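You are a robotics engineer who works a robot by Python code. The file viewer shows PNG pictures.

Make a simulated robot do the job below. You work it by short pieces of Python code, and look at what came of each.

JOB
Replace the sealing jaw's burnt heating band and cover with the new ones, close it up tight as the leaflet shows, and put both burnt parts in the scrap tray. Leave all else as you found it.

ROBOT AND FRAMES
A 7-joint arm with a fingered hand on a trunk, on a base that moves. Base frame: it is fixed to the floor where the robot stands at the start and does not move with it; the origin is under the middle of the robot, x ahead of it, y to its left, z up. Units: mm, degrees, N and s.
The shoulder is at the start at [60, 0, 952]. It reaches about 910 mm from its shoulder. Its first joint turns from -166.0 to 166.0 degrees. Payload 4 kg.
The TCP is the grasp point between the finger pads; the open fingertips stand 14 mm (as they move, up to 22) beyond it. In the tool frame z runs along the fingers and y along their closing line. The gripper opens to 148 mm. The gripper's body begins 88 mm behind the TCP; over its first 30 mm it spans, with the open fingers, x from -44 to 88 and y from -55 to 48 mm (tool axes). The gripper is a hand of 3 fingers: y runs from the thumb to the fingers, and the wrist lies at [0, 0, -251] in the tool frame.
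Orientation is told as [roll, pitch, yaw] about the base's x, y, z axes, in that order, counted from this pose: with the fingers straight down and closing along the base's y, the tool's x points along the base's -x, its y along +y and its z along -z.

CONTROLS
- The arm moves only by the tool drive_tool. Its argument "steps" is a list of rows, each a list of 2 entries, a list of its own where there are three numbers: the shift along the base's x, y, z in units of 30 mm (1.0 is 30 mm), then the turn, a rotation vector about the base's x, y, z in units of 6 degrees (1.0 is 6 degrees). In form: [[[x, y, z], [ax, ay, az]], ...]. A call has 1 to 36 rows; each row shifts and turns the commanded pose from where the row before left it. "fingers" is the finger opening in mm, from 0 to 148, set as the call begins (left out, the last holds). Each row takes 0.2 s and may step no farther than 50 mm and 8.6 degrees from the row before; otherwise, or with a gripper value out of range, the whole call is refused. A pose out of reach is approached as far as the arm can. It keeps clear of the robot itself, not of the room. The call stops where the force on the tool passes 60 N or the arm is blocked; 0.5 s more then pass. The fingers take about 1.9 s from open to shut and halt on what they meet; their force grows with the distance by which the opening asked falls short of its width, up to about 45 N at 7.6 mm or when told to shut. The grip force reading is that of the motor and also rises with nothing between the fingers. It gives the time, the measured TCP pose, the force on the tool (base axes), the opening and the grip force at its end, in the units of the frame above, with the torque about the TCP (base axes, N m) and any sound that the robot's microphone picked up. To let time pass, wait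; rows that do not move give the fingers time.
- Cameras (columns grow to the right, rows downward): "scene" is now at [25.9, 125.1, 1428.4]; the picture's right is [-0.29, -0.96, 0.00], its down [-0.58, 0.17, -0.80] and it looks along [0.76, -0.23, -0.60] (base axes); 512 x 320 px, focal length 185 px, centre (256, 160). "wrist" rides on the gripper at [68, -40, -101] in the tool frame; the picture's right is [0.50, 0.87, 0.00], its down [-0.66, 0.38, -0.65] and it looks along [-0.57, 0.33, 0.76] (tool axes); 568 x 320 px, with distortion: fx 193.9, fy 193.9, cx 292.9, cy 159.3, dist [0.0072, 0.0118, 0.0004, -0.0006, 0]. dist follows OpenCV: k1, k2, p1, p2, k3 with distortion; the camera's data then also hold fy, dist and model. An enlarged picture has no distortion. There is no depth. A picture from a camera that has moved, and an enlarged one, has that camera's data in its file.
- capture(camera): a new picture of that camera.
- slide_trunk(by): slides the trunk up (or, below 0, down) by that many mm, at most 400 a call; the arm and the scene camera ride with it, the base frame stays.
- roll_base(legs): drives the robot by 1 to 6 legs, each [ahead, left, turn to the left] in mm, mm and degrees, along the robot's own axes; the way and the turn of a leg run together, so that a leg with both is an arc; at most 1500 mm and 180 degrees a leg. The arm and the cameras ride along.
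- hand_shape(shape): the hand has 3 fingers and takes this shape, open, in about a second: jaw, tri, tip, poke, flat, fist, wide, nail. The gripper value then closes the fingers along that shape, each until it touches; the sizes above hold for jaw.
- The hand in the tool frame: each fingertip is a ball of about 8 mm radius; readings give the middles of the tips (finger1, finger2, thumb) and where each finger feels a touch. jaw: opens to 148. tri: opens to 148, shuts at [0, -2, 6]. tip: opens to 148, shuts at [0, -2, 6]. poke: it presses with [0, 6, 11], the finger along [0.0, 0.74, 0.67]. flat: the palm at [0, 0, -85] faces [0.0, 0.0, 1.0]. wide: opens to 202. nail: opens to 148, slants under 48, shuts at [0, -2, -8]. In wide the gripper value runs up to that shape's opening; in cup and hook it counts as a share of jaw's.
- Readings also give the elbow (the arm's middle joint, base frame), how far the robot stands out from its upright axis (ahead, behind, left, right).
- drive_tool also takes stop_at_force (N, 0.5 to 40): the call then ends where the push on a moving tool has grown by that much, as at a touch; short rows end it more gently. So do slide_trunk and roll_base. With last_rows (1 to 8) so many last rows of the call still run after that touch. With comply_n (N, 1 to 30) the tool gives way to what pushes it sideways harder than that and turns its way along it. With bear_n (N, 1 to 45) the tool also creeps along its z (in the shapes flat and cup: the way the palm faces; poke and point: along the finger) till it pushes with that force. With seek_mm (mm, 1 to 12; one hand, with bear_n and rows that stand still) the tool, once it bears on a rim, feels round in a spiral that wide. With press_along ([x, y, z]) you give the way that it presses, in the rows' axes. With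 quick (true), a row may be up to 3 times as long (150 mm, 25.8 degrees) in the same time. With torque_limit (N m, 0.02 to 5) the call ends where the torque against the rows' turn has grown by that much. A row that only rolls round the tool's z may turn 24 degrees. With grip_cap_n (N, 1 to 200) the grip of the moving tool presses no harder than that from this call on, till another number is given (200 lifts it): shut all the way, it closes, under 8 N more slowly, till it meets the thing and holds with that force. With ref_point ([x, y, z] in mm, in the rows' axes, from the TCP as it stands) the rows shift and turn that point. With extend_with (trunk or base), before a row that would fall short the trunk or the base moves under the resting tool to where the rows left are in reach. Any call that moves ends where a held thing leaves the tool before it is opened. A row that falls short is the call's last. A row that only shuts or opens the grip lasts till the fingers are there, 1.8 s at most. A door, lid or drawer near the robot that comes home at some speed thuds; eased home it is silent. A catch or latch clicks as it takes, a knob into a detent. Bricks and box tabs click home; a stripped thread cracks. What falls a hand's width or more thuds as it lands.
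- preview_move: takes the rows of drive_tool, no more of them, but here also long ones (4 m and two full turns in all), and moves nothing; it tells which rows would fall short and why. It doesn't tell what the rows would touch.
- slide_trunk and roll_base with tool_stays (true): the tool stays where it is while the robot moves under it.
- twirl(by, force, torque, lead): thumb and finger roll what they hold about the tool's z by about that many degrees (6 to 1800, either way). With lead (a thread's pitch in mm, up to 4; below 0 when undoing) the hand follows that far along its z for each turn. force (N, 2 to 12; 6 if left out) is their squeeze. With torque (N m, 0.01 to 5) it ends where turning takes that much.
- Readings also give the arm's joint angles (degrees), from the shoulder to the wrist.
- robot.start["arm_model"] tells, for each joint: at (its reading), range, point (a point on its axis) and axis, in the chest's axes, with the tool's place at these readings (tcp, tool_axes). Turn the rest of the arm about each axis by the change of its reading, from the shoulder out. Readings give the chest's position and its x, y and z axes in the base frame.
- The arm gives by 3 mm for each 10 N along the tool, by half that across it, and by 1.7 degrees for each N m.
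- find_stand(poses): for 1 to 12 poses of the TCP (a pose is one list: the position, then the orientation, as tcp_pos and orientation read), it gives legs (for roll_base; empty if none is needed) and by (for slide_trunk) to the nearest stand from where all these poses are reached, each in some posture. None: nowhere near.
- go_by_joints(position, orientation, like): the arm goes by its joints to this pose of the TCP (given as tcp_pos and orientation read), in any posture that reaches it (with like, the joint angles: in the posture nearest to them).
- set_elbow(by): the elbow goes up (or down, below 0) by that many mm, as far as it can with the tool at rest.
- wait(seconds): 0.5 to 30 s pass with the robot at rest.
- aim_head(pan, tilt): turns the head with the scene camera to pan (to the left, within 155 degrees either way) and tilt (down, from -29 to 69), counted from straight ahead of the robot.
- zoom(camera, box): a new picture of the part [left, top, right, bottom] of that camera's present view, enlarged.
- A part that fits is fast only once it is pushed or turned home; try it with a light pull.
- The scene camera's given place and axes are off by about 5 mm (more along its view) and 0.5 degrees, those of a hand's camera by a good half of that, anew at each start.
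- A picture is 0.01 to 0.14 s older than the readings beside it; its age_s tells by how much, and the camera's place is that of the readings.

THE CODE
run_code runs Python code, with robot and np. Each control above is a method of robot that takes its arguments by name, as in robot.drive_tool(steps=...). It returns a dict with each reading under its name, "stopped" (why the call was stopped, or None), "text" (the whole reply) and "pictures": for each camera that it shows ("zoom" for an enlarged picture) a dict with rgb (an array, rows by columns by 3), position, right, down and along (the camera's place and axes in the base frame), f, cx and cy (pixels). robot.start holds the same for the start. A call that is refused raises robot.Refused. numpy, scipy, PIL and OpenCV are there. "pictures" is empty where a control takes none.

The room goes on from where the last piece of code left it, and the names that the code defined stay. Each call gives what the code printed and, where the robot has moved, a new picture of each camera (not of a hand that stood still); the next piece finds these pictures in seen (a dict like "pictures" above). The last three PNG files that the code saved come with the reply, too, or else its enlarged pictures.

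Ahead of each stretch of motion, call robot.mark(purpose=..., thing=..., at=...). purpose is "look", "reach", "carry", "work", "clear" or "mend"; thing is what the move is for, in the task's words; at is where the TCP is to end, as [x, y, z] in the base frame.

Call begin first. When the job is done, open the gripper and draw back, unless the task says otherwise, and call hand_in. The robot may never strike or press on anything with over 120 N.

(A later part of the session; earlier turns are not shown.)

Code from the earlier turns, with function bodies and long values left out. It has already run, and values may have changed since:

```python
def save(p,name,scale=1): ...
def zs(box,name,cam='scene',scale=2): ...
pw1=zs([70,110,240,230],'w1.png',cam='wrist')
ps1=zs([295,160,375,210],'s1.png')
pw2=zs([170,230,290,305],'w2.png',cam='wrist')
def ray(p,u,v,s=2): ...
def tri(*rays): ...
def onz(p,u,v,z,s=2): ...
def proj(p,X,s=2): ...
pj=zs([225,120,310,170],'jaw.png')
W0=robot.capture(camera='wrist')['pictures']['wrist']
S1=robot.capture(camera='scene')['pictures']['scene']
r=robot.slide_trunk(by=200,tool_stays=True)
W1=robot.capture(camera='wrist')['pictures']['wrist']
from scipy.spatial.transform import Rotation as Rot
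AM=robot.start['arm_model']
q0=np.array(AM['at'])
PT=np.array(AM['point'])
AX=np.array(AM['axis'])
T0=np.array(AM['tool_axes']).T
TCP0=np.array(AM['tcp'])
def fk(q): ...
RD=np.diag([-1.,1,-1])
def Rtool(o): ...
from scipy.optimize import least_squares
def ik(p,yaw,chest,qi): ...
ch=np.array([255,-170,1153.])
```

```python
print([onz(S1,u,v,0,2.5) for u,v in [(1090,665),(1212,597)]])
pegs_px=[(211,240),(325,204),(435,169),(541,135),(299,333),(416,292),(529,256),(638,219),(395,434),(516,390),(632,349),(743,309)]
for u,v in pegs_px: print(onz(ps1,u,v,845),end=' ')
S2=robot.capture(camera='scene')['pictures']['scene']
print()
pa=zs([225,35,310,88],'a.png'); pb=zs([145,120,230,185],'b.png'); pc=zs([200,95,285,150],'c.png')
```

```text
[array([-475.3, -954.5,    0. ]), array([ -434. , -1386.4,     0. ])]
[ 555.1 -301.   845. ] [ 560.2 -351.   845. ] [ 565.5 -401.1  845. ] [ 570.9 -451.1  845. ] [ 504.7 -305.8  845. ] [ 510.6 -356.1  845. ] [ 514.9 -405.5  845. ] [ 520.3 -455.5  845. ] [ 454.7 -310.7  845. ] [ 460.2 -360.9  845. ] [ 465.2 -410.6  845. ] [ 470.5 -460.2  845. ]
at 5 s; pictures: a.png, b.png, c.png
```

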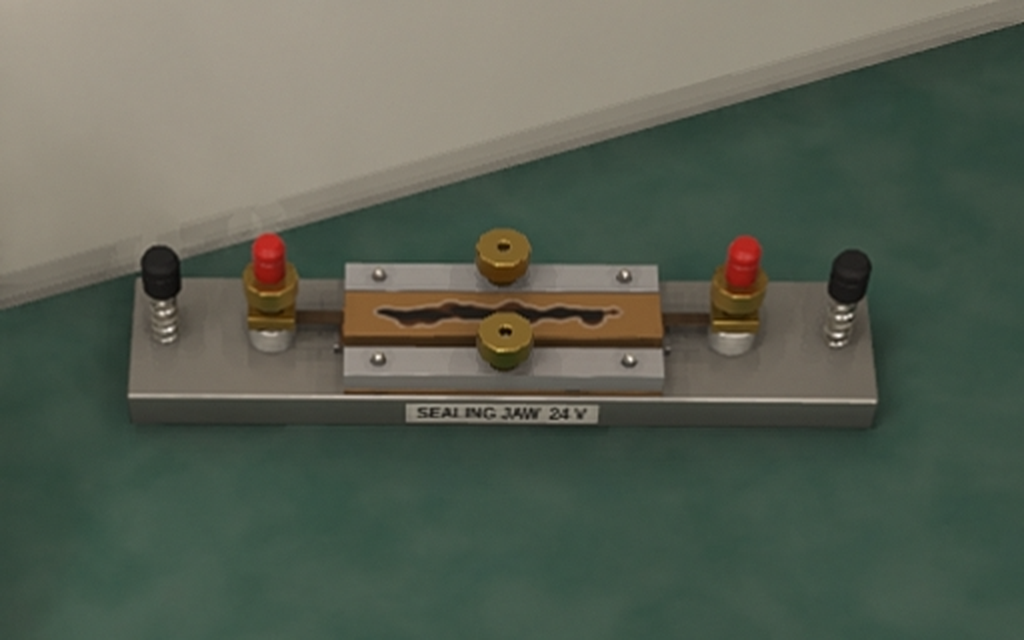

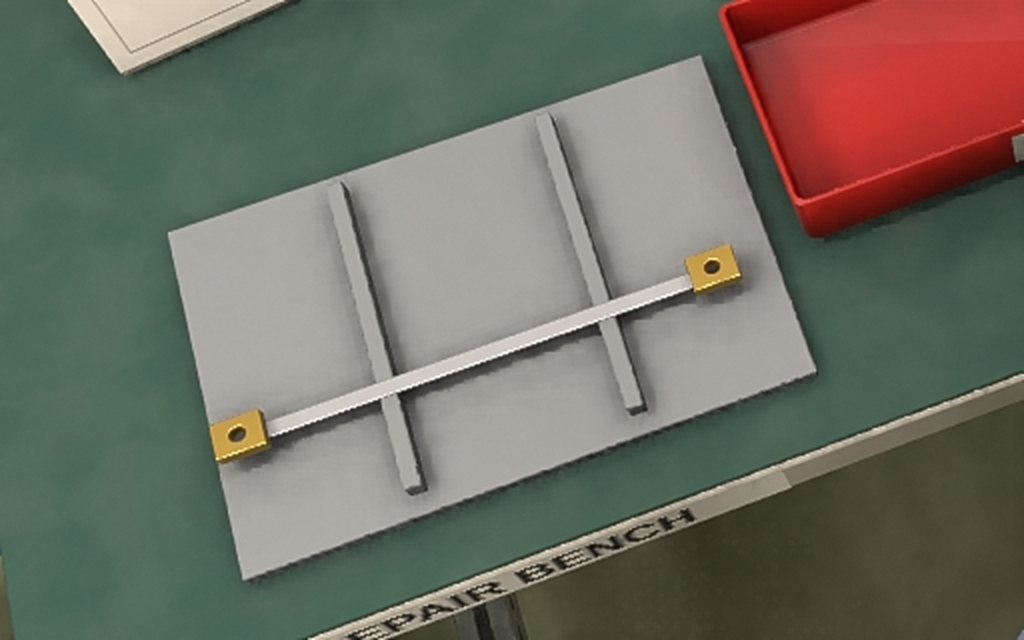

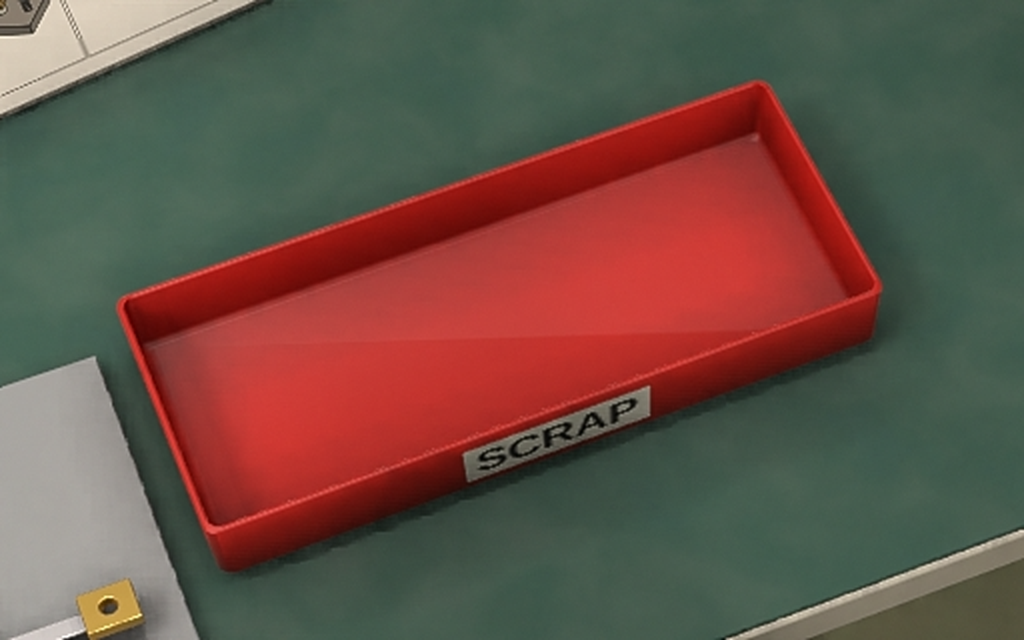

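```python
for h in (866,871,876,881): print(h,onz(pc,212,528,h),onz(pc,880,288,h))
print(onz(pc,225,570,836),onz(pc,872,338,836))
robot.mark(purpose='reach',thing='sealing jaw (stand at the bench)',at=[467,-432,996])
r=robot.roll_base(legs=[[250,-180,0]])
print(r['text'])
r=robot.aim_head(pan=-12,tilt=56)
```

```text
866 [449.7 181.7 866. ] [ 481.7 -101.5  866. ]
871 [446.6 181.4 871. ] [478.4 -99.9 871. ]
876 [443.4 181.  876. ] [475.  -98.3 876. ]
881 [440.3 180.7 881. ] [471.7 -96.6 881. ]
[448.1 182.7 836. ] [478.7 -99.8 836. ]
time: 7.2
tcp_pos: [469.7, -431.0, 996.5]
orientation: [0.0, 0.0, 0.2]
contact_force: [-0.3, 0.3, 0.9]
wrist_torque: [-0.04, -0.01, 0.01]
finger_gap: 147.9
finger_force: 0.0
shape: jaw
fingertips: [[70.2, 41.8, 6.5], [-71.1, 40.5, 6.0], [-1.4, -81.6, 5.9]]
joint angles: [17.9, 8.1, -42.4, 136.6, 8.9, 37.8, -157.0]
elbow: [373.7, -228.3, 1481.0]
trunk travel left (down, up): [-587.0, 3.0]
robot x, y, heading: [251.1, -180.2, 0.3]
stands out: [299.0, 318.0, 321.0, 343.0]
chest position: [253.1, -180.2, 1151.6]
chest axes: [[1.0, 0.0031, 0.0002], [-0.0031, 1.0, -0.0003], [-0.0002, 0.0003, 1.0]]
head pan, tilt: [-16.7, 66.0]
at 8 s; pictures: scene, wrist
```

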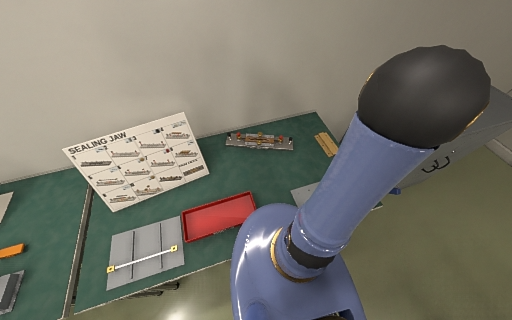

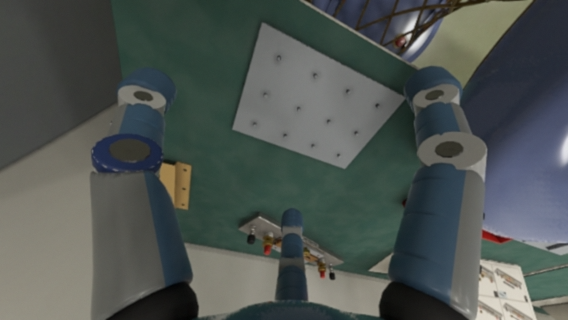

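```python
np.set_printoptions(precision=2,suppress=True,linewidth=160)
PIC={}
def Z(box,name,cam='wrist',scale=2):
    p=zs(box,name+'.png',cam,scale); PIC[name]=p; return p
Z([218,115,303,168],'s_jaw',cam='scene')
Z([225,205,355,290],'w0_jaw')
Z([225,15,410,175],'w0_peg')
for k in PIC: print(k,{a:b for a,b in PIC[k].items() if a!='rgb'})
```

```text
s_jaw {'position': array([ 263.9,  -45.1, 1601. ]), 'right': array([-0.21, -0.98,  0.  ]), 'down': array([-0.81,  0.17, -0.56]), 'along': array([ 0.55, -0.12, -0.83]), 'f': 1115.8, 'cx': 228.9, 'cy': 271.4, 'age_s': 0.031}
w0_jaw {'position': array([ 400.5, -472.7, 1099.2]), 'right': array([-0.5 ,  0.86,  0.  ]), 'down': array([0.65, 0.38, 0.65]), 'along': array([ 0.57,  0.33, -0.76]), 'f': 734.7, 'cx': 294.7, 'cy': -173.0, 'age_s': 0.042}
w0_peg {'position': array([ 400.5, -472.7, 1099.2]), 'right': array([-0.5 ,  0.86,  0.  ]), 'down': array([0.65, 0.38, 0.65]), 'along': array([ 0.57,  0.33, -0.76]), 'f': 389.1, 'cx': 234.8, 'cy': 287.6, 'age_s': 0.042}
at 8 s; pictures: s_jaw.png, w0_jaw.png, w0_peg.png
```

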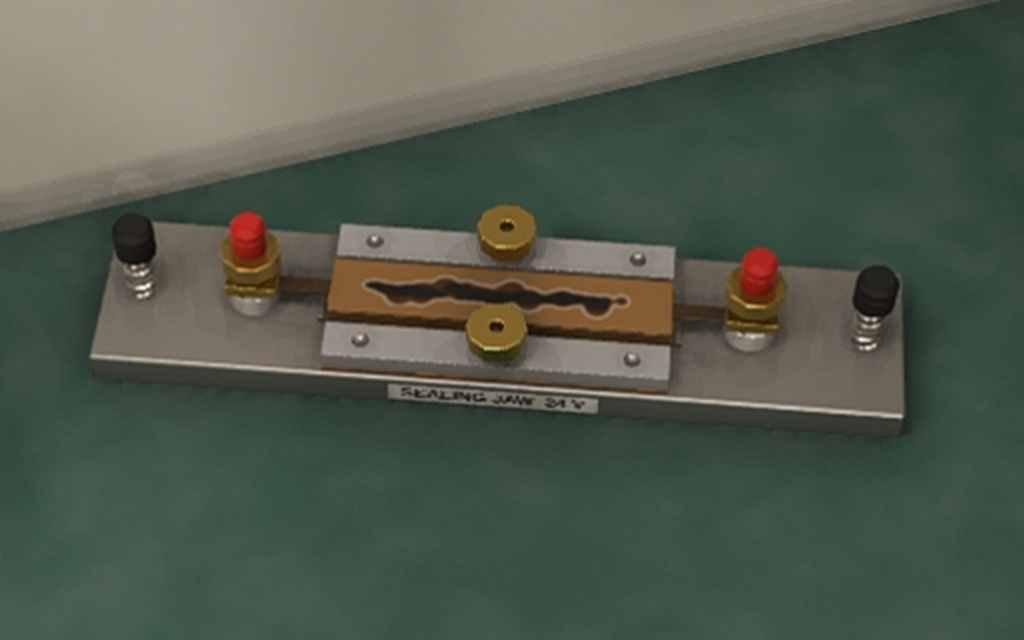

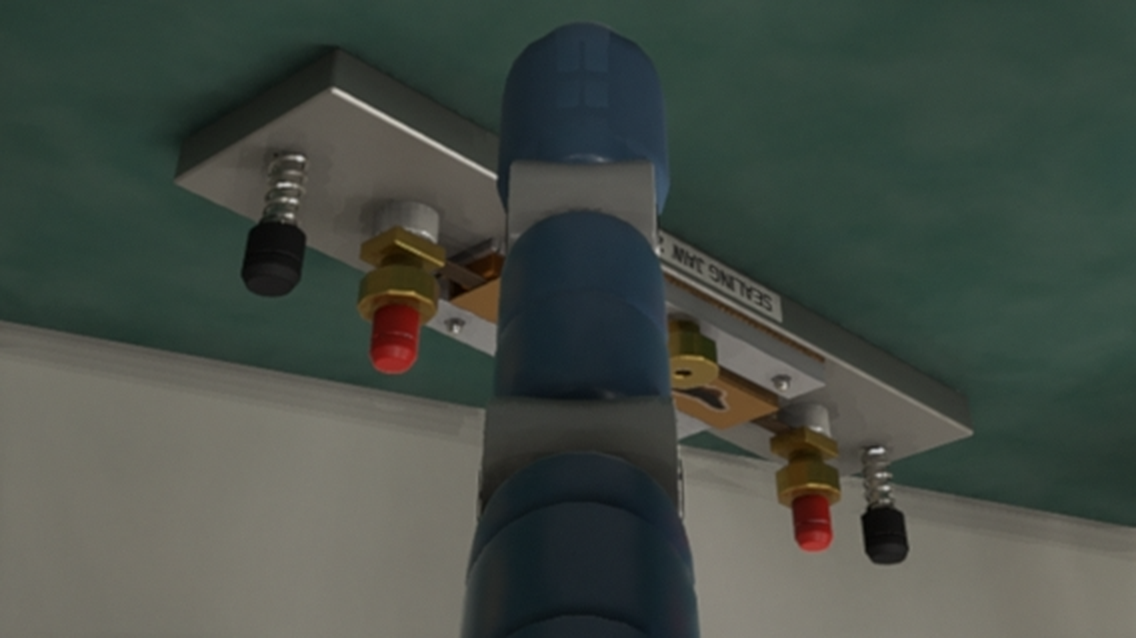

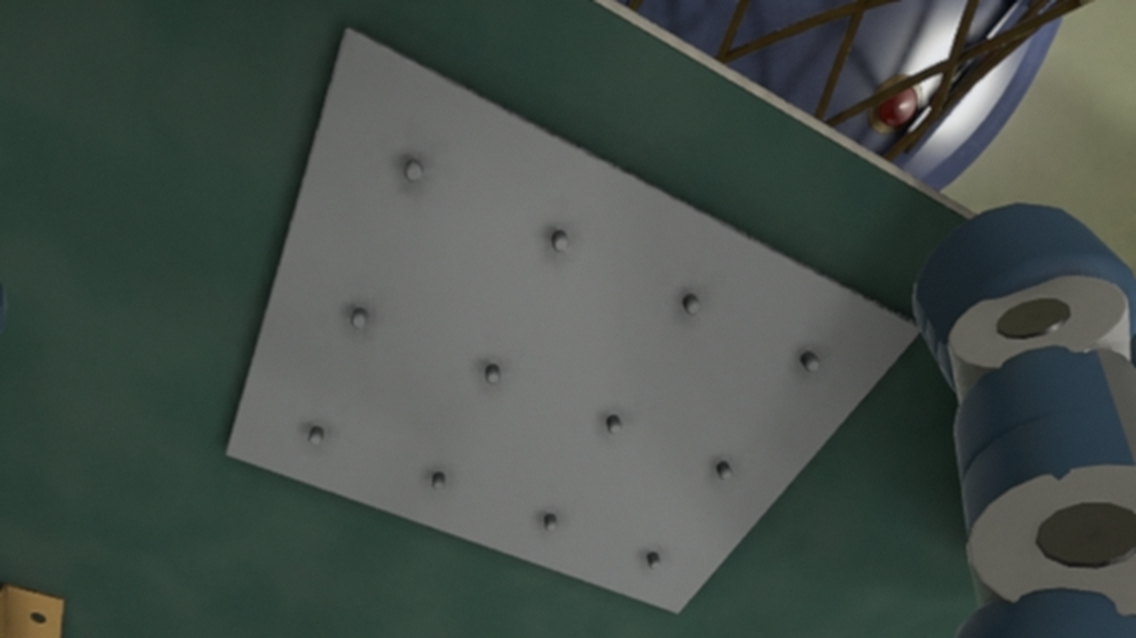

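```python
print(tri(ray(PIC['s_jaw'],497,327),ray(PIC['w0_jaw'],683,373),ray(pw2,415,372)))
print(tri(ray(PIC['s_jaw'],247,222),ray(PIC['w0_jaw'],813,542),ray(pw2,603,528)))
print(tri(ray(PIC['s_jaw'],761,258),ray(PIC['w0_jaw'],393,364)))
ST={}
def upd(r):
    ST['r']=r; ST['p']=np.array(r['tcp_pos'],float); ST['o']=np.array(r['orientation'],float); return r
upd(r)
print(list(r.keys()))
def show(r,extra=()):
    ks=['time','tcp_pos','orientation','contact_force','wrist_torque','finger_gap','finger_force','fingertips','stopped']
    print(' | '.join(f"{k}={np.round(r[k],2).tolist() if k!='stopped' and r.get(k) is not None else r.get(k)}" for k in ks))
    known=('time','tcp_pos','orientation','contact_force','wrist_torque','finger_gap','finger_force','fingertips','elbow','trunk travel','robot x','stands out','chest','head pan','shape')
    for l in r['text'].split('\n'):
        if not l.startswith(known): print('   ',l)
def rows_for(pts,o1,step=40.,dstep=7.5,nmin=2,p0=None,o0=None,ease=True,rnd=25.,turn=(0,1)):
    p0=ST['p'] if p0 is None else np.array(p0,float); o0=ST['o'] if o0 is None else np.array(o0,float)
    P=[p0]+[np.array(p,float) for p in pts]
    # round the corners
    Q=[P[0]]
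    for i in range(1,len(P)-1):
        a,b,c=P[i-1],P[i],P[i+1]; la=np.linalg.norm(b-a); lc=np.linalg.norm(c-b); d=min(rnd,la*0.5,lc*0.5)
        A=b+(a-b)/la*d; C=b+(c-b)/lc*d
        for t in np.linspace(0,1,9): Q.append((1-t)**2*A+2*t*(1-t)*b+t*t*C)
    Q.append(P[-1]); Q=np.array(Q)
    s=np.r_[0,np.cumsum(np.linalg.norm(np.diff(Q,axis=0),axis=1))]+np.arange(len(Q))*1e-9; L=s[-1]
    o1=np.array(o1,float)
    for n in range(nmin,37):
        w=np.ones(n)
        if ease:
            w=np.minimum(np.minimum(np.arange(1,n+1),np.arange(n,0,-1)),3.5)
        t=np.r_[0,np.cumsum(w)/w.sum()]
        X=np.stack([np.interp(t*L,s,Q[:,k]) for k in range(3)],1)
        tt=np.clip((t-turn[0])/(turn[1]-turn[0]),0,1)
        Rs=[Rot.from_euler('xyz',o0+(o1-o0)*u,degrees=True) for u in tt]
        dX=np.diff(X,axis=0); dR=np.array([np.degrees((Rs[i+1]*Rs[i].inv()).as_rotvec()) for i in range(n)])
        if np.linalg.norm(dX,axis=1).max()<=step and np.linalg.norm(dR,axis=1).max()<=dstep: break
    return [[(dX[i]/30).tolist(),(dR[i]/6).tolist()] for i in range(n)]
def move(pts,yaw=None,o=None,step=40.,dstep=7.5,nmin=2,rnd=25.,turn=(0,1),ease=True,quiet=False,**kw):
    if np.ndim(pts)==1: pts=[pts]
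    if o is None: o=[0,0,ST['o'][2] if yaw is None else yaw]
    rows=rows_for(pts,o,step,dstep,nmin,rnd=rnd,turn=turn,ease=ease)
    r=upd(robot.drive_tool(steps=rows,**kw))
    if not quiet: show(r)
    return r
rows=rows_for([[780,-230,1000],[846,-187,945]],[0,0,-107],rnd=60)
print(len(rows)); print(robot.preview_move(steps=rows)['text'])
```

```text
(array([ 842.28, -180.53,  875.9 ]), [5.0, 3.1, 2.0])
(array([901.09, -85.41, 897.69]), [5.8, 3.7, 2.3])
(array([ 838.13, -292.34,  899.1 ]), [3.7, 3.7])
['stopped', 'text', 'time', 'tcp_pos', 'orientation', 'contact_force', 'wrist_torque', 'finger_gap', 'finger_force', 'shape', 'fingertips', 'joint angles', 'elbow', 'trunk travel left (down, up)', 'robot x, y, heading', 'stands out', 'chest position', 'chest axes', 'head pan, tilt', 'pictures']
17
every row is in reach
fingertips at the last pose, as now bent (base frame): [[906.0, -133.0, 940.0], [865.0, -269.0, 939.0], [768.0, -165.0, 939.0]]
at 8 s; pictures: scene, wrist
```

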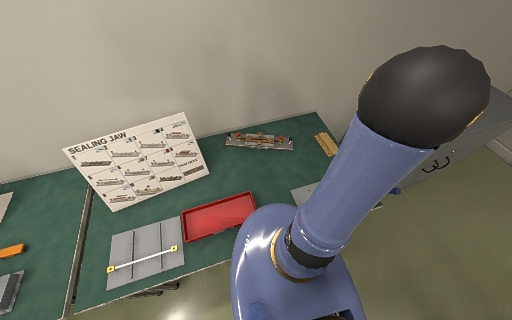

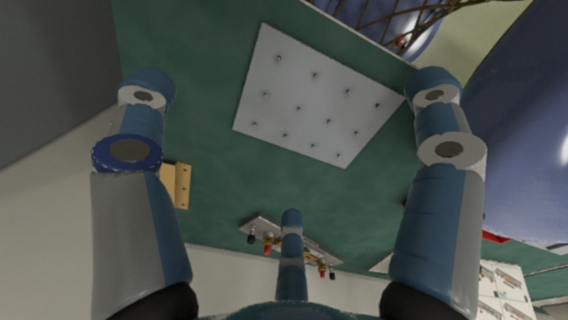

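```python
robot.mark(purpose='reach',thing='front clamp nut',at=[843,-182,935])
upd(robot.hand_shape(shape='tip'))
r=move([[780,-230,1000],[843,-182,935]],yaw=-107,rnd=60,fingers=48)
W=robot.capture(camera='wrist')['pictures']['wrist']; save(W,'W.png',2)
```

```text
time=13.1 | tcp_pos=[842.1, -182.3, 935.0] | orientation=[0.0, -0.2, -106.9] | contact_force=[-0.1, 0.2, -0.4] | wrist_torque=[0.01, -0.02, 0.0] | finger_gap=49.8 | finger_force=0.0 | fingertips=[[27.0, 16.1, 4.8], [-28.0, 15.6, 4.8], [0.1, -31.6, 6.3]] | stopped=None
    joint angles: [-24.9, 50.9, -39.4, 86.5, 36.2, 55.9, -7.7]
    joints allow a turn about the tool's z of: [200.0, -230.0]
at 13 s; pictures: scene, wrist, W.png
```

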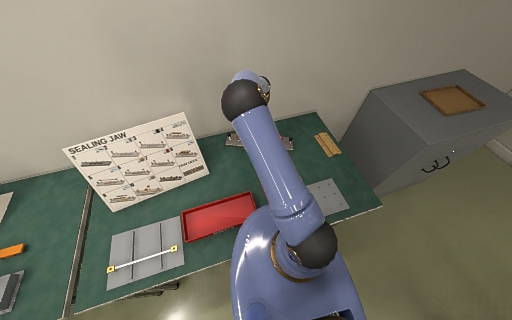

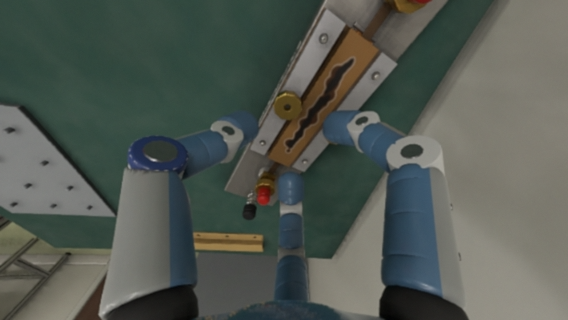

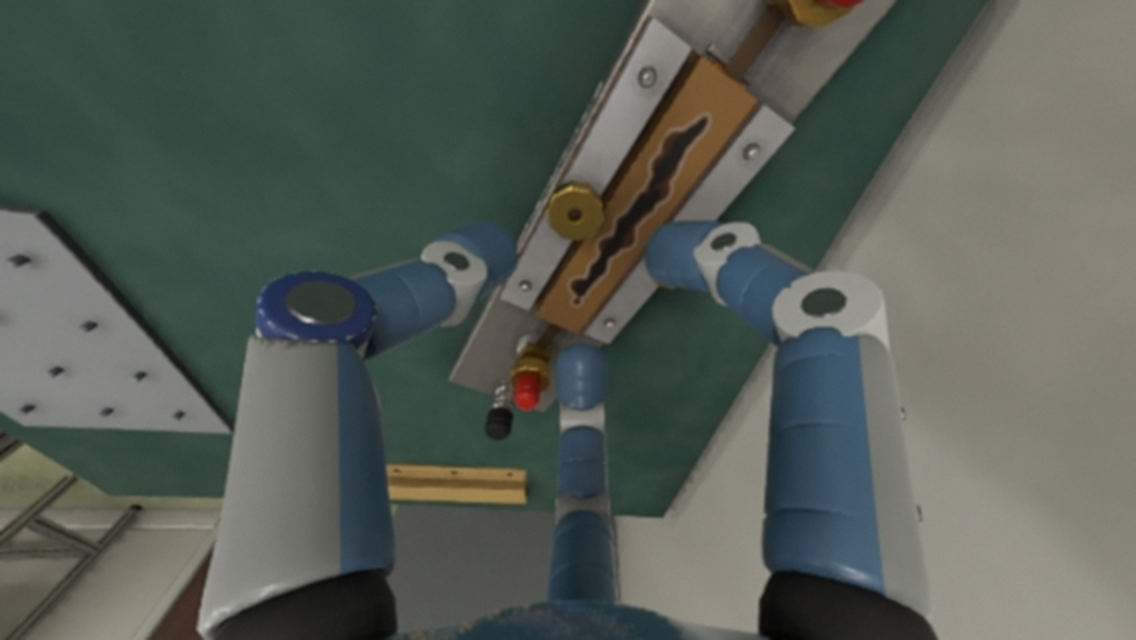

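```python
Z([235,85,345,150],'w1_a')
Z([290,0,420,90],'w1_b')
Z([205,130,345,225],'w1_c')
```

```text
at 13 s; pictures: w1_a.png, w1_b.png, w1_c.png
```

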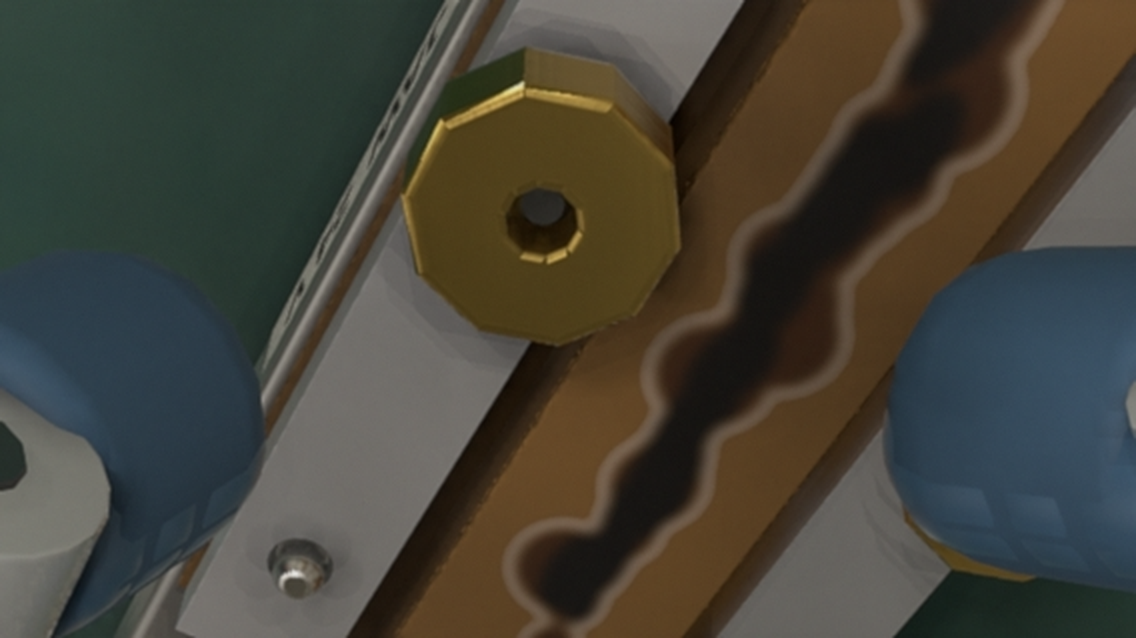

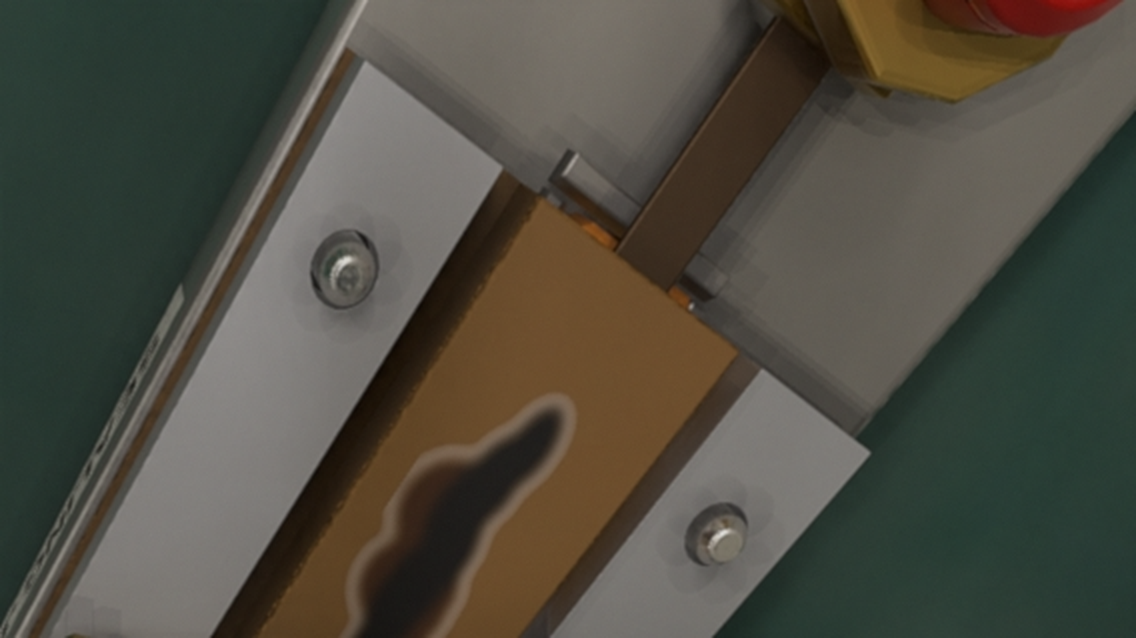

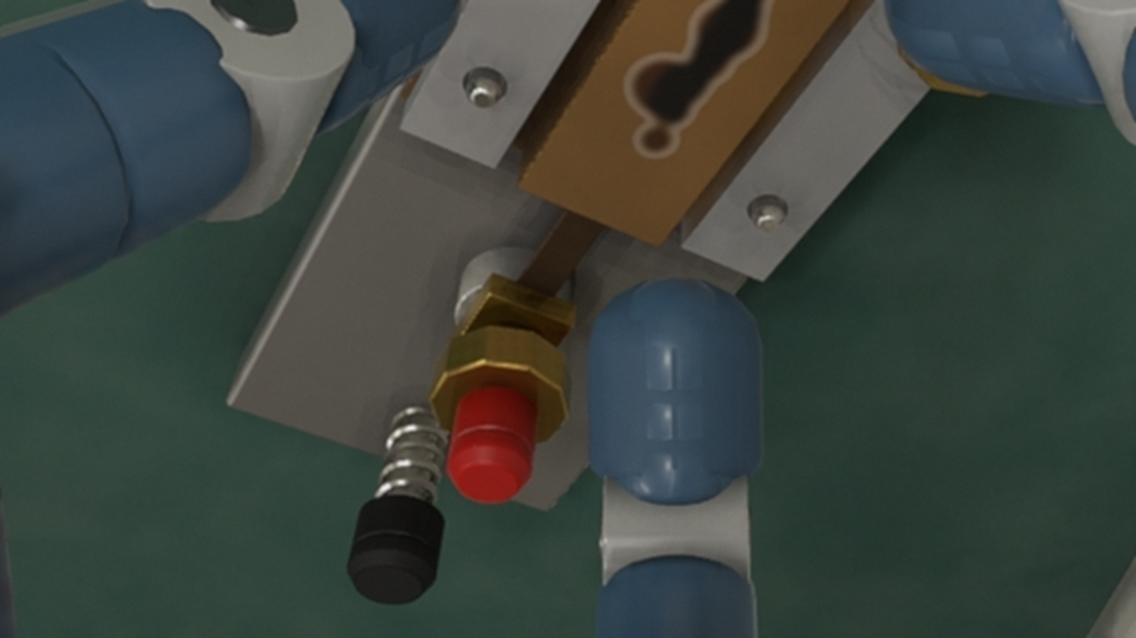

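```python
Z([0,95,150,225],'w1_peg')
Z([180,220,280,265],'w1_cov')
Z([295,120,375,170],'s_cov',cam='scene')
```

```text
at 13 s; pictures: w1_peg.png, w1_cov.png, s_cov.png
```

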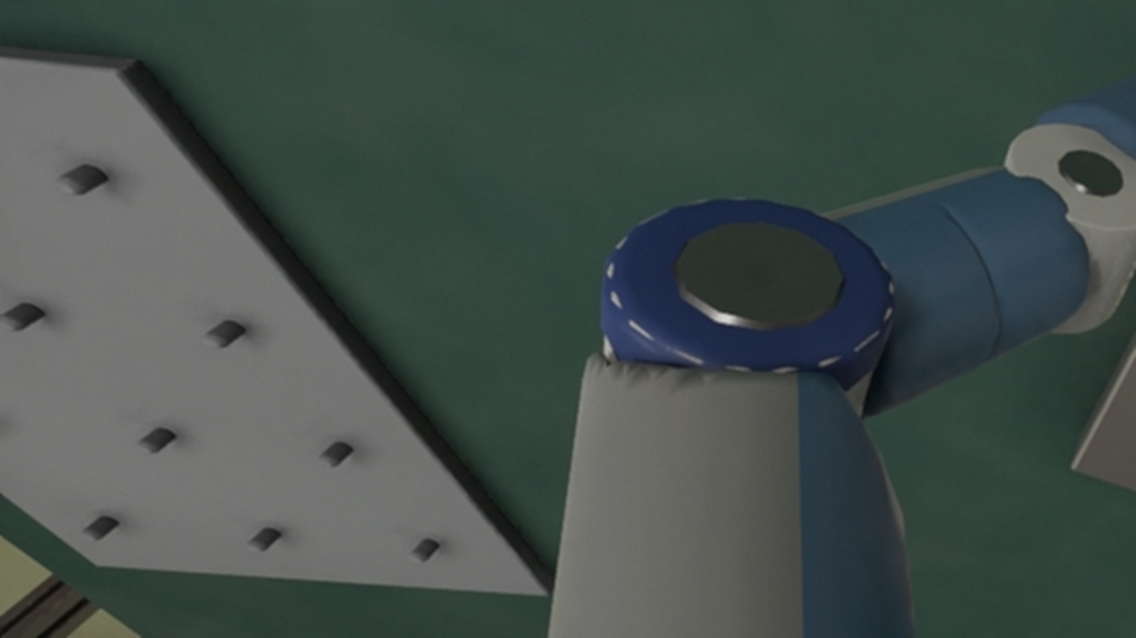

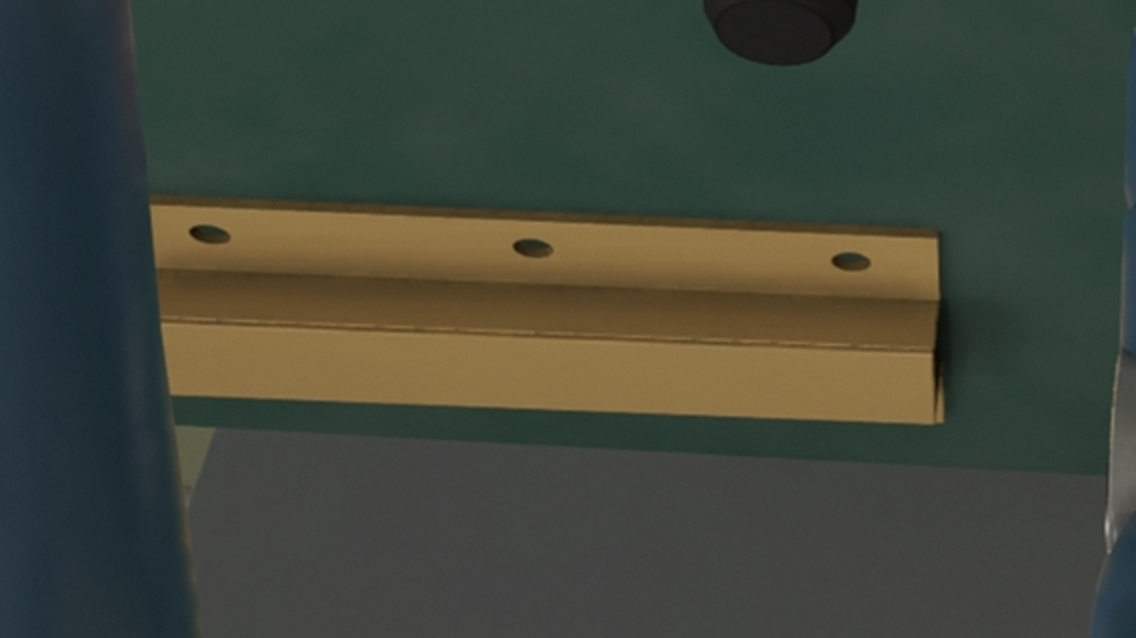

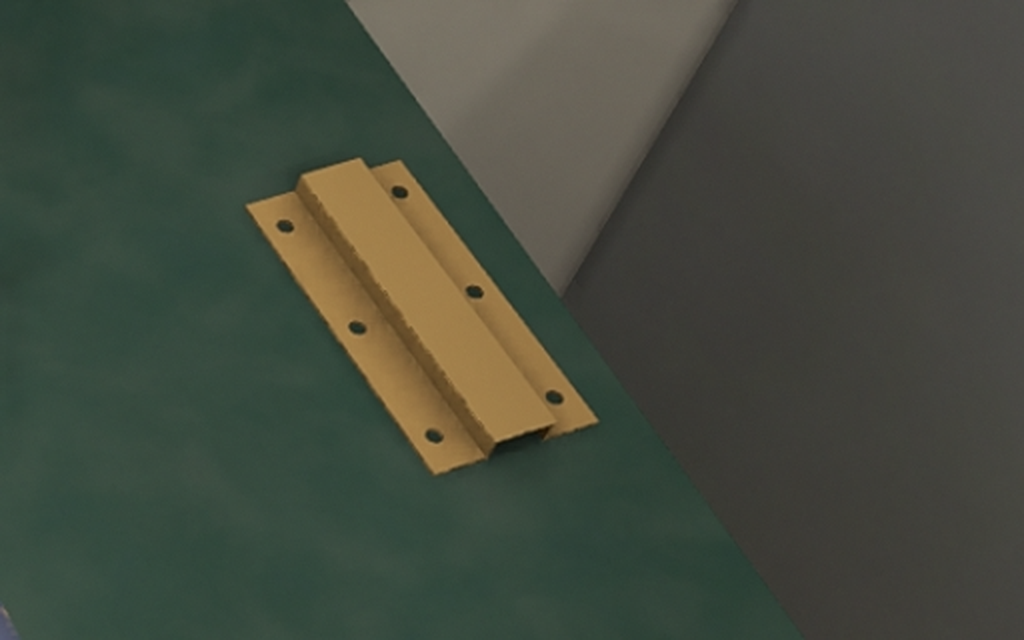

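```python
PIC.update(pw1=pw1,pw2=pw2,ps1=ps1,pj=pj,pa=pa,pb=pb,pc=pc)
OBS={}
def ob(name,**k):
    for a,b in k.items(): OBS.setdefault(name,{})[a]=b
ob('nutF',s_jaw=(497,327),w0_jaw=(683,373),pw2=(415,372),w1_a=(543,222),pa=(505,332),pj=(504,305))
ob('nutB',s_jaw=(507,227),pw2=(333,410),pa=(503,246),pj=(499,243))
ob('pinFL',s_jaw=(360,337),w0_jaw=(783,385),pw2=(559,377),w1_b=(346,276))
ob('pinBL',s_jaw=(375,238),pw2=(476,411),w1_b=(725,545))
ob('pinFR',s_jaw=(632,357),w1_c=(483,97),pw2=(279,288),w1_a=(296,586))
ob('pinBR',s_jaw=(638,256),w1_c=(770,221),w0_jaw=(455,329))
ob('baseFR',s_jaw=(903,414),w0_jaw=(333,90),w1_c=(230,403),pa=(876,403),pj=(878,370))
ob('baseBR',w0_jaw=(175,181),w1_c=(549,511))
ob('baseFL',s_jaw=(92,356),w0_jaw=(971,431),pw2=(815,408),pa=(129,397),pj=(130,368))
ob('baseFRbot',s_jaw=(900,434),w0_jaw=(334,47))
ob('barF_Lout',w1_b=(365,60),s_jaw=(322,355),pw2=(607,372),w0_jaw=(825,385))
ob('barB_Lout',w1_b=(871,453),s_jaw=(341,224))
ob('barB_Rout',w1_c=(764,281),s_jaw=(676,247))
ob('barF_Rout',w1_c=(401,129),s_jaw=(669,379),pw2=(228,270))
ob('hat_BL',w1_b=(738,352),w0_jaw=(722,429),pw2=(530,412),s_jaw=(335,257))
ob('hat_FL',w1_b=(540,197),w0_jaw=(778,405),pw2=(572,396))
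ob('hat_BR',w1_c=(658,246),s_jaw=(675,279))
ob('hat_FR',w1_c=(521,186),s_jaw=(672,330))
ob('capL',s_jaw=(247,221),w0_jaw=(813,543),pw2=(603,529))
ob('capR',s_jaw=(761,258),w0_jaw=(393,365),w1_c=(489,483))
ob('plFL',ps1=(368,526),pw1=(924,298),w0_peg=(919,326))
ob('plBL',ps1=(101,231),pw1=(856,533),w0_peg=(679,613),w1_peg=(119,71))
ob('plFR',ps1=(860,345),pw1=(194,87),w0_peg=(347,28),)
ob('plBR',ps1=(554,89),w0_peg=(226,455),w1_peg=(549,596))
ob('peg0',ps1=(211,238),w0_peg=(654,561),w1_peg=(72,184),pw1=(784,494))
ob('peg1',ps1=(325,203),w0_peg=(550,523),w1_peg=(216,339),pw1=(650,461))
ob('peg2',ps1=(435,167),w0_peg=(438,482),w1_peg=(330,458))
ob('peg3',ps1=(541,134),w0_peg=(315,436),w1_peg=(420,555))
ob('peg4',ps1=(299,332),w0_peg=(725,471),w1_peg=(13,322),pw1=(799,418))
ob('peg5',ps1=(416,291),w0_peg=(615,425),w1_peg=(149,445),pw1=(656,382))
ob('peg6',ps1=(529,255),w0_peg=(493,375),w1_peg=(257,544))
ob('peg7',ps1=(638,218),w0_peg=(359,320))
ob('covH1',s_cov=(285,226),w1_cov=(851,261))
ob('covH2',s_cov=(357,327),w1_cov=(533,248))
ob('covH3',s_cov=(434,435),w1_cov=(210,234),pw1=(176,538),w0_peg=(39,618))
ob('covHat1',s_cov=(301,176),w1_cov=(934,351))
ob('covHat2',s_cov=(360,158),w1_cov=(934,424))
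def is_scene(p): return p['position'][2]>1300
CAL={'w':np.zeros(6),'s':np.zeros(6)}
def camfix(p,c=None):
    if c is None: c=CAL['s' if is_scene(p) else 'w']
    R=np.stack([p['right'],p['down'],p['along']],1).astype(float)
    U,_,Vt=np.linalg.svd(R); R=U@Vt
    pos=np.array(p['position'],float)+R@c[:3]; R=R@Rot.from_rotvec(np.radians(c[3:])).as_matrix()
    q=dict(p); q.update(position=pos,right=R[:,0],down=R[:,1],along=R[:,2]); return q
PTS={}
def bundle(verbose=True):
    names=[n for n in OBS if len(OBS[n])>=2]
    X0=np.array([tri(*[ray(camfix(PIC[k]),*uv) for k,uv in OBS[n].items()])[0] for n in names])
    stops={}
    for k,p in PIC.items(): stops.setdefault(tuple(np.round(p['position'],0)),[]).append(k)
    sid={k:i for i,ks in enumerate(stops.values()) for k in ks}; ns=len(stops)
    def f(x,det=False):
        cw,cs=x[:6],x[6:12]; D=x[12:12+6*ns].reshape(ns,6); X=x[12+6*ns:].reshape(-1,3)
        C={k:camfix(p,(cs if is_scene(p) else cw)+D[sid[k]]) for k,p in PIC.items()}
        res=[];lab=[]
        for n,Xi in zip(names,X):
            for k,uv in OBS[n].items():
                res+=list((proj(C[k],Xi)-np.array(uv)-0.5)/1.5); lab.append((n,k))
        if det: return np.array(res).reshape(-1,2)*1.5,lab
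        return np.r_[res,cw[:3]/3,cw[3:]/0.3,cs[:3]/5,cs[3:]/0.5,(D[:,:3]/0.3).ravel(),(D[:,3:]/0.06).ravel()]
    s=least_squares(f,np.r_[CAL['w'],CAL['s'],np.zeros(6*ns),X0.ravel()],loss='soft_l1',x_scale='jac')
    CAL['w']=s.x[:6];CAL['s']=s.x[6:12]
    for n,Xi in zip(names,s.x[12+6*ns:].reshape(-1,3)): PTS[n]=Xi
    e,lab=f(s.x,True)
    cov=np.linalg.inv(s.jac.T@s.jac); sd=np.sqrt(np.diag(cov))
    print('cal',CAL,'sd',sd[:6],'rms',np.sqrt((e**2).mean()))
    print([(l,np.round(x,1).tolist()) for l,x in zip(lab,e) if np.abs(x).max()>3.5])
    if verbose:
        for i,n in enumerate(names): print(n,PTS[n],sd[12+6*ns+3*i:15+6*ns+3*i])
bundle()
print(PIC['w1_a']['right'].tolist())
```

```text
cal {'w': array([ 0.49, -1.63, -0.77,  0.04, -0.18,  0.32]), 's': array([-2.22,  1.05, -3.62, -0.45,  0.2 ,  0.02])} sd [1.02 1.84 1.94 0.08 0.12 0.1 ] rms 14.803414871339125
[(('barF_Rout', 'pw2'), [25.3, -7.8]), (('hat_BR', 's_jaw'), [-0.8, 4.0]), (('hat_FR', 's_jaw'), [-1.0, 3.5]), (('peg4', 'ps1'), [-1.1, -11.2]), (('peg4', 'w0_peg'), [-54.8, -0.3]), (('peg4', 'w1_peg'), [-0.9, -135.8]), (('peg4', 'pw1'), [-26.2, -9.4]), (('peg5', 'ps1'), [-7.5, -2.3]), (('peg5', 'w0_peg'), [-45.9, -0.1]), (('peg5', 'w1_peg'), [-1.3, -121.9]), (('peg5', 'pw1'), [-14.4, -11.3]), (('peg6', 'ps1'), [-0.6, -6.8]), (('peg6', 'w0_peg'), [-45.8, -1.3]), (('peg6', 'w1_peg'), [-0.9, -94.8])]
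nutF [ 837.27 -183.41  874.53] [0.78 0.79 2.75]
nutB [ 891.27 -200.04  874.08] [1.53 0.86 2.88]
pinFL [ 854.18 -128.23  861.47] [0.9  0.9  2.81]
pinBL [ 908.47 -145.11  860.67] [1.09 0.9  2.89]
pinFR [ 819.94 -238.98  862.03] [0.68 0.76 2.75]
pinBR [ 873.63 -255.28  861.53] [0.81 0.79 2.77]
baseFR [ 775.25 -345.87  848.35] [0.58 0.58 2.74]
baseBR [ 850.02 -369.56  848.43] [0.72 0.71 2.75]
baseFL [878.2  -14.57 847.45] [1.37 1.2  2.91]
baseFRbot [ 776.2  -347.41  833.46] [1.1  0.63 2.79]
barF_Lout [ 850.56 -110.34  858.3 ] [0.92 0.95 2.85]
barB_Lout [ 921.45 -132.26  857.93] [2.09 1.03 4.16]
barB_Rout [ 877.57 -273.51  858.26] [0.85 1.04 2.89]
barF_Rout [ 807.14 -250.64  860.09] [0.69 1.18 3.02]
hat_BL [ 899.43 -125.66  860.91] [1.06 0.93 2.86]
hat_FL [ 871.99 -117.09  860.51] [0.98 0.94 2.91]
hat_BR [ 855.51 -266.5   861.14] [0.79 1.14 2.96]
hat_FR [ 828.97 -257.92  860.82] [0.72 1.17 2.99]
capL [897.04 -88.58 896.07] [1.43 1.13 2.85]
capR [ 832.02 -294.3   897.66] [0.67 0.69 2.68]
plFL [ 417.48 -281.48  837.36] [0.91 0.78 2.65]
plBL [ 565.36 -266.07  838.14] [0.81 0.68 2.66]
plFR [ 437.83 -488.89  838.61] [0.95 0.69 2.71]
plBR [ 586.09 -474.03  839.  ] [0.72 0.63 2.74]
peg0 [ 543.63 -298.01  844.05] [0.87 0.72 2.67]
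peg1 [ 548.29 -347.96  844.09] [0.82 0.68 2.68]
peg2 [ 553.72 -397.2   844.13] [0.78 0.67 2.72]
peg3 [ 558.58 -447.1   844.16] [0.79 0.7  2.73]
peg4 [ 509.66 -314.74  831.28] [0.98 1.   2.78]
peg5 [ 513.01 -362.14  830.42] [0.91 1.88 2.9 ]
peg6 [ 516.75 -414.36  832.67] [1.   0.9  2.87]
peg7 [ 509.44 -452.04  843.91] [0.93 0.7  2.81]
covH1 [ 833.35 -505.11  835.39] [0.67 1.11 2.89]
covH2 [ 776.16 -512.93  835.53] [0.6  1.03 2.88]
covH3 [ 718.87 -521.35  835.32] [0.59 0.62 2.76]
covHat1 [ 851.2  -516.93  844.86] [0.71 1.15 2.88]
covHat2 [ 854.68 -544.81  846.06] [0.74 1.21 2.89]
[0.9739, 0.227, -0.0019]
at 13 s; pictures: none, as the robot has not moved
```

```python
del OBS['barF_Rout']['pw2']; del OBS['peg4']['w1_peg']
ob('peg5',w1_peg=(13,322)); ob('peg6',w1_peg=(149,445)); ob('peg7',w1_peg=(257,544))
bundle(False)
for n in ('nutF','nutB','capL','capR','peg0','peg1','peg2','peg3','peg4','peg5','peg6','peg7'): print(n,PTS[n])
YJ=-107.2
n=PTS['nutF']
robot.mark(purpose='reach',thing='front clamp nut',at=[n[0],n[1],876])
r=move([[n[0],n[1],905],[n[0],n[1],888]],yaw=YJ,step=14,fingers=38)
Z([235,85,345,170],'w2_a')
```

```text
cal {'w': array([ 0.08, -0.88, -1.26, -0.  , -0.12,  0.29]), 's': array([ 0.06,  2.14, -4.05, -0.35,  0.08, -0.01])} sd [0.93 1.78 1.94 0.08 0.1  0.1 ] rms 0.8025526351077524
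[(('hat_BR', 's_jaw'), [-0.8, 4.2]), (('hat_FR', 's_jaw'), [-1.1, 3.7])]
nutF [ 837.17 -183.4   876.06]
nutB [ 890.95 -199.96  875.81]
capL [896.65 -88.71 897.79]
capR [ 832.16 -294.19  898.86]
peg0 [ 544.33 -298.42  844.95]
peg1 [ 549.01 -348.26  844.9 ]
peg2 [ 554.36 -397.62  844.88]
peg3 [ 559.26 -447.42  844.89]
peg4 [ 494.59 -303.6   844.52]
peg5 [ 499.7  -353.15  844.82]
peg6 [ 504.56 -402.49  844.83]
peg7 [ 509.51 -451.95  845.21]
time=14.8 | tcp_pos=[838.0, -186.3, 888.7] | orientation=[-0.1, 0.2, -107.2] | contact_force=[-0.1, -0.2, -0.4] | wrist_torque=[0.0, -0.02, 0.02] | finger_gap=38.7 | finger_force=0.0 | fingertips=[[22.5, 12.9, 5.7], [-22.9, 13.1, 5.3], [0.4, -27.0, 5.9]] | stopped=None
    joint angles: [-22.9, 54.5, -36.1, 88.0, 38.7, 50.6, -9.7]
    joints allow a turn about the tool's z of: [200.0, -230.0]
at 15 s; pictures: scene, wrist, w2_a.png
```

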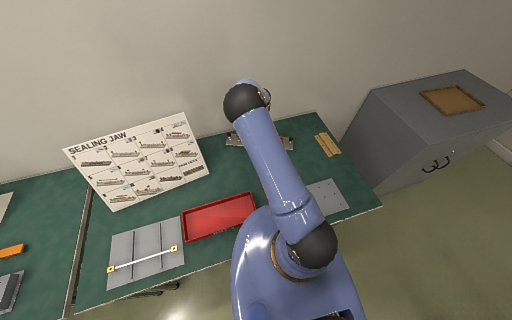

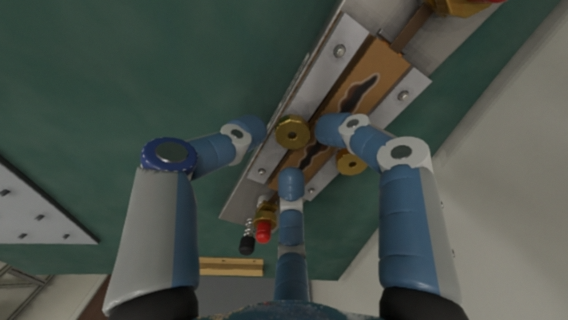

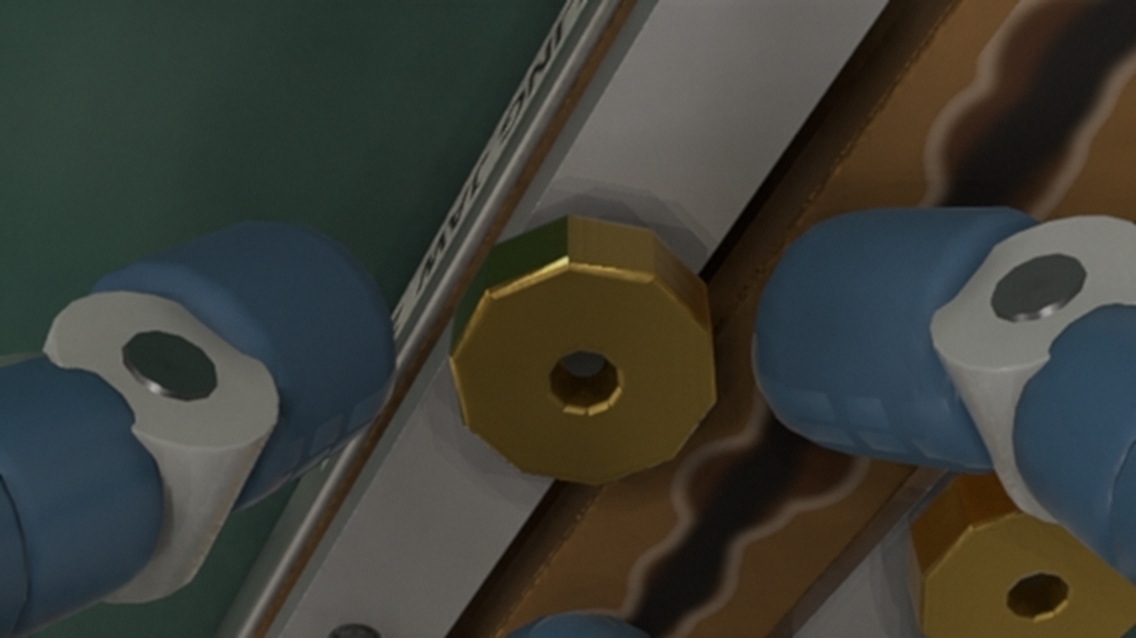

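```python
c=camfix(PIC['w2_a'])
print(onz(c,586,382,PTS['nutF'][2]),onz(c,1038,596,PTS['nutB'][2]))
print(r['text'])
Z([300,15,430,115],'w2_b'); Z([215,150,345,255],'w2_c')
```

```text
[ 836.92 -181.4   876.06] [ 889.59 -197.61  875.81]
time: 14.8
tcp_pos: [838.0, -186.3, 888.7]
orientation: [-0.1, 0.2, -107.2]
contact_force: [-0.1, -0.2, -0.4]
wrist_torque: [0.0, -0.02, 0.02]
finger_gap: 38.7
finger_force: 0.0
shape: tip
fingertips: [[22.5, 12.9, 5.7], [-22.9, 13.1, 5.3], [0.4, -27.0, 5.9]]
joint angles: [-22.9, 54.5, -36.1, 88.0, 38.7, 50.6, -9.7]
elbow: [589.4, -85.8, 1322.9]
joints allow a turn about the tool's z of: [200.0, -230.0]
trunk travel left (down, up): [-587.0, 3.0]
robot x, y, heading: [250.9, -180.1, 0.3]
stands out: [641.0, 318.0, 324.0, 289.0]
chest position: [253.2, -180.3, 1151.8]
chest axes: [[1.0, 0.0031, -0.0001], [-0.0031, 1.0, -0.0001], [0.0001, 0.0001, 1.0]]
head pan, tilt: [-12.0, 55.9]
at 15 s; pictures: w2_b.png, w2_c.png
```

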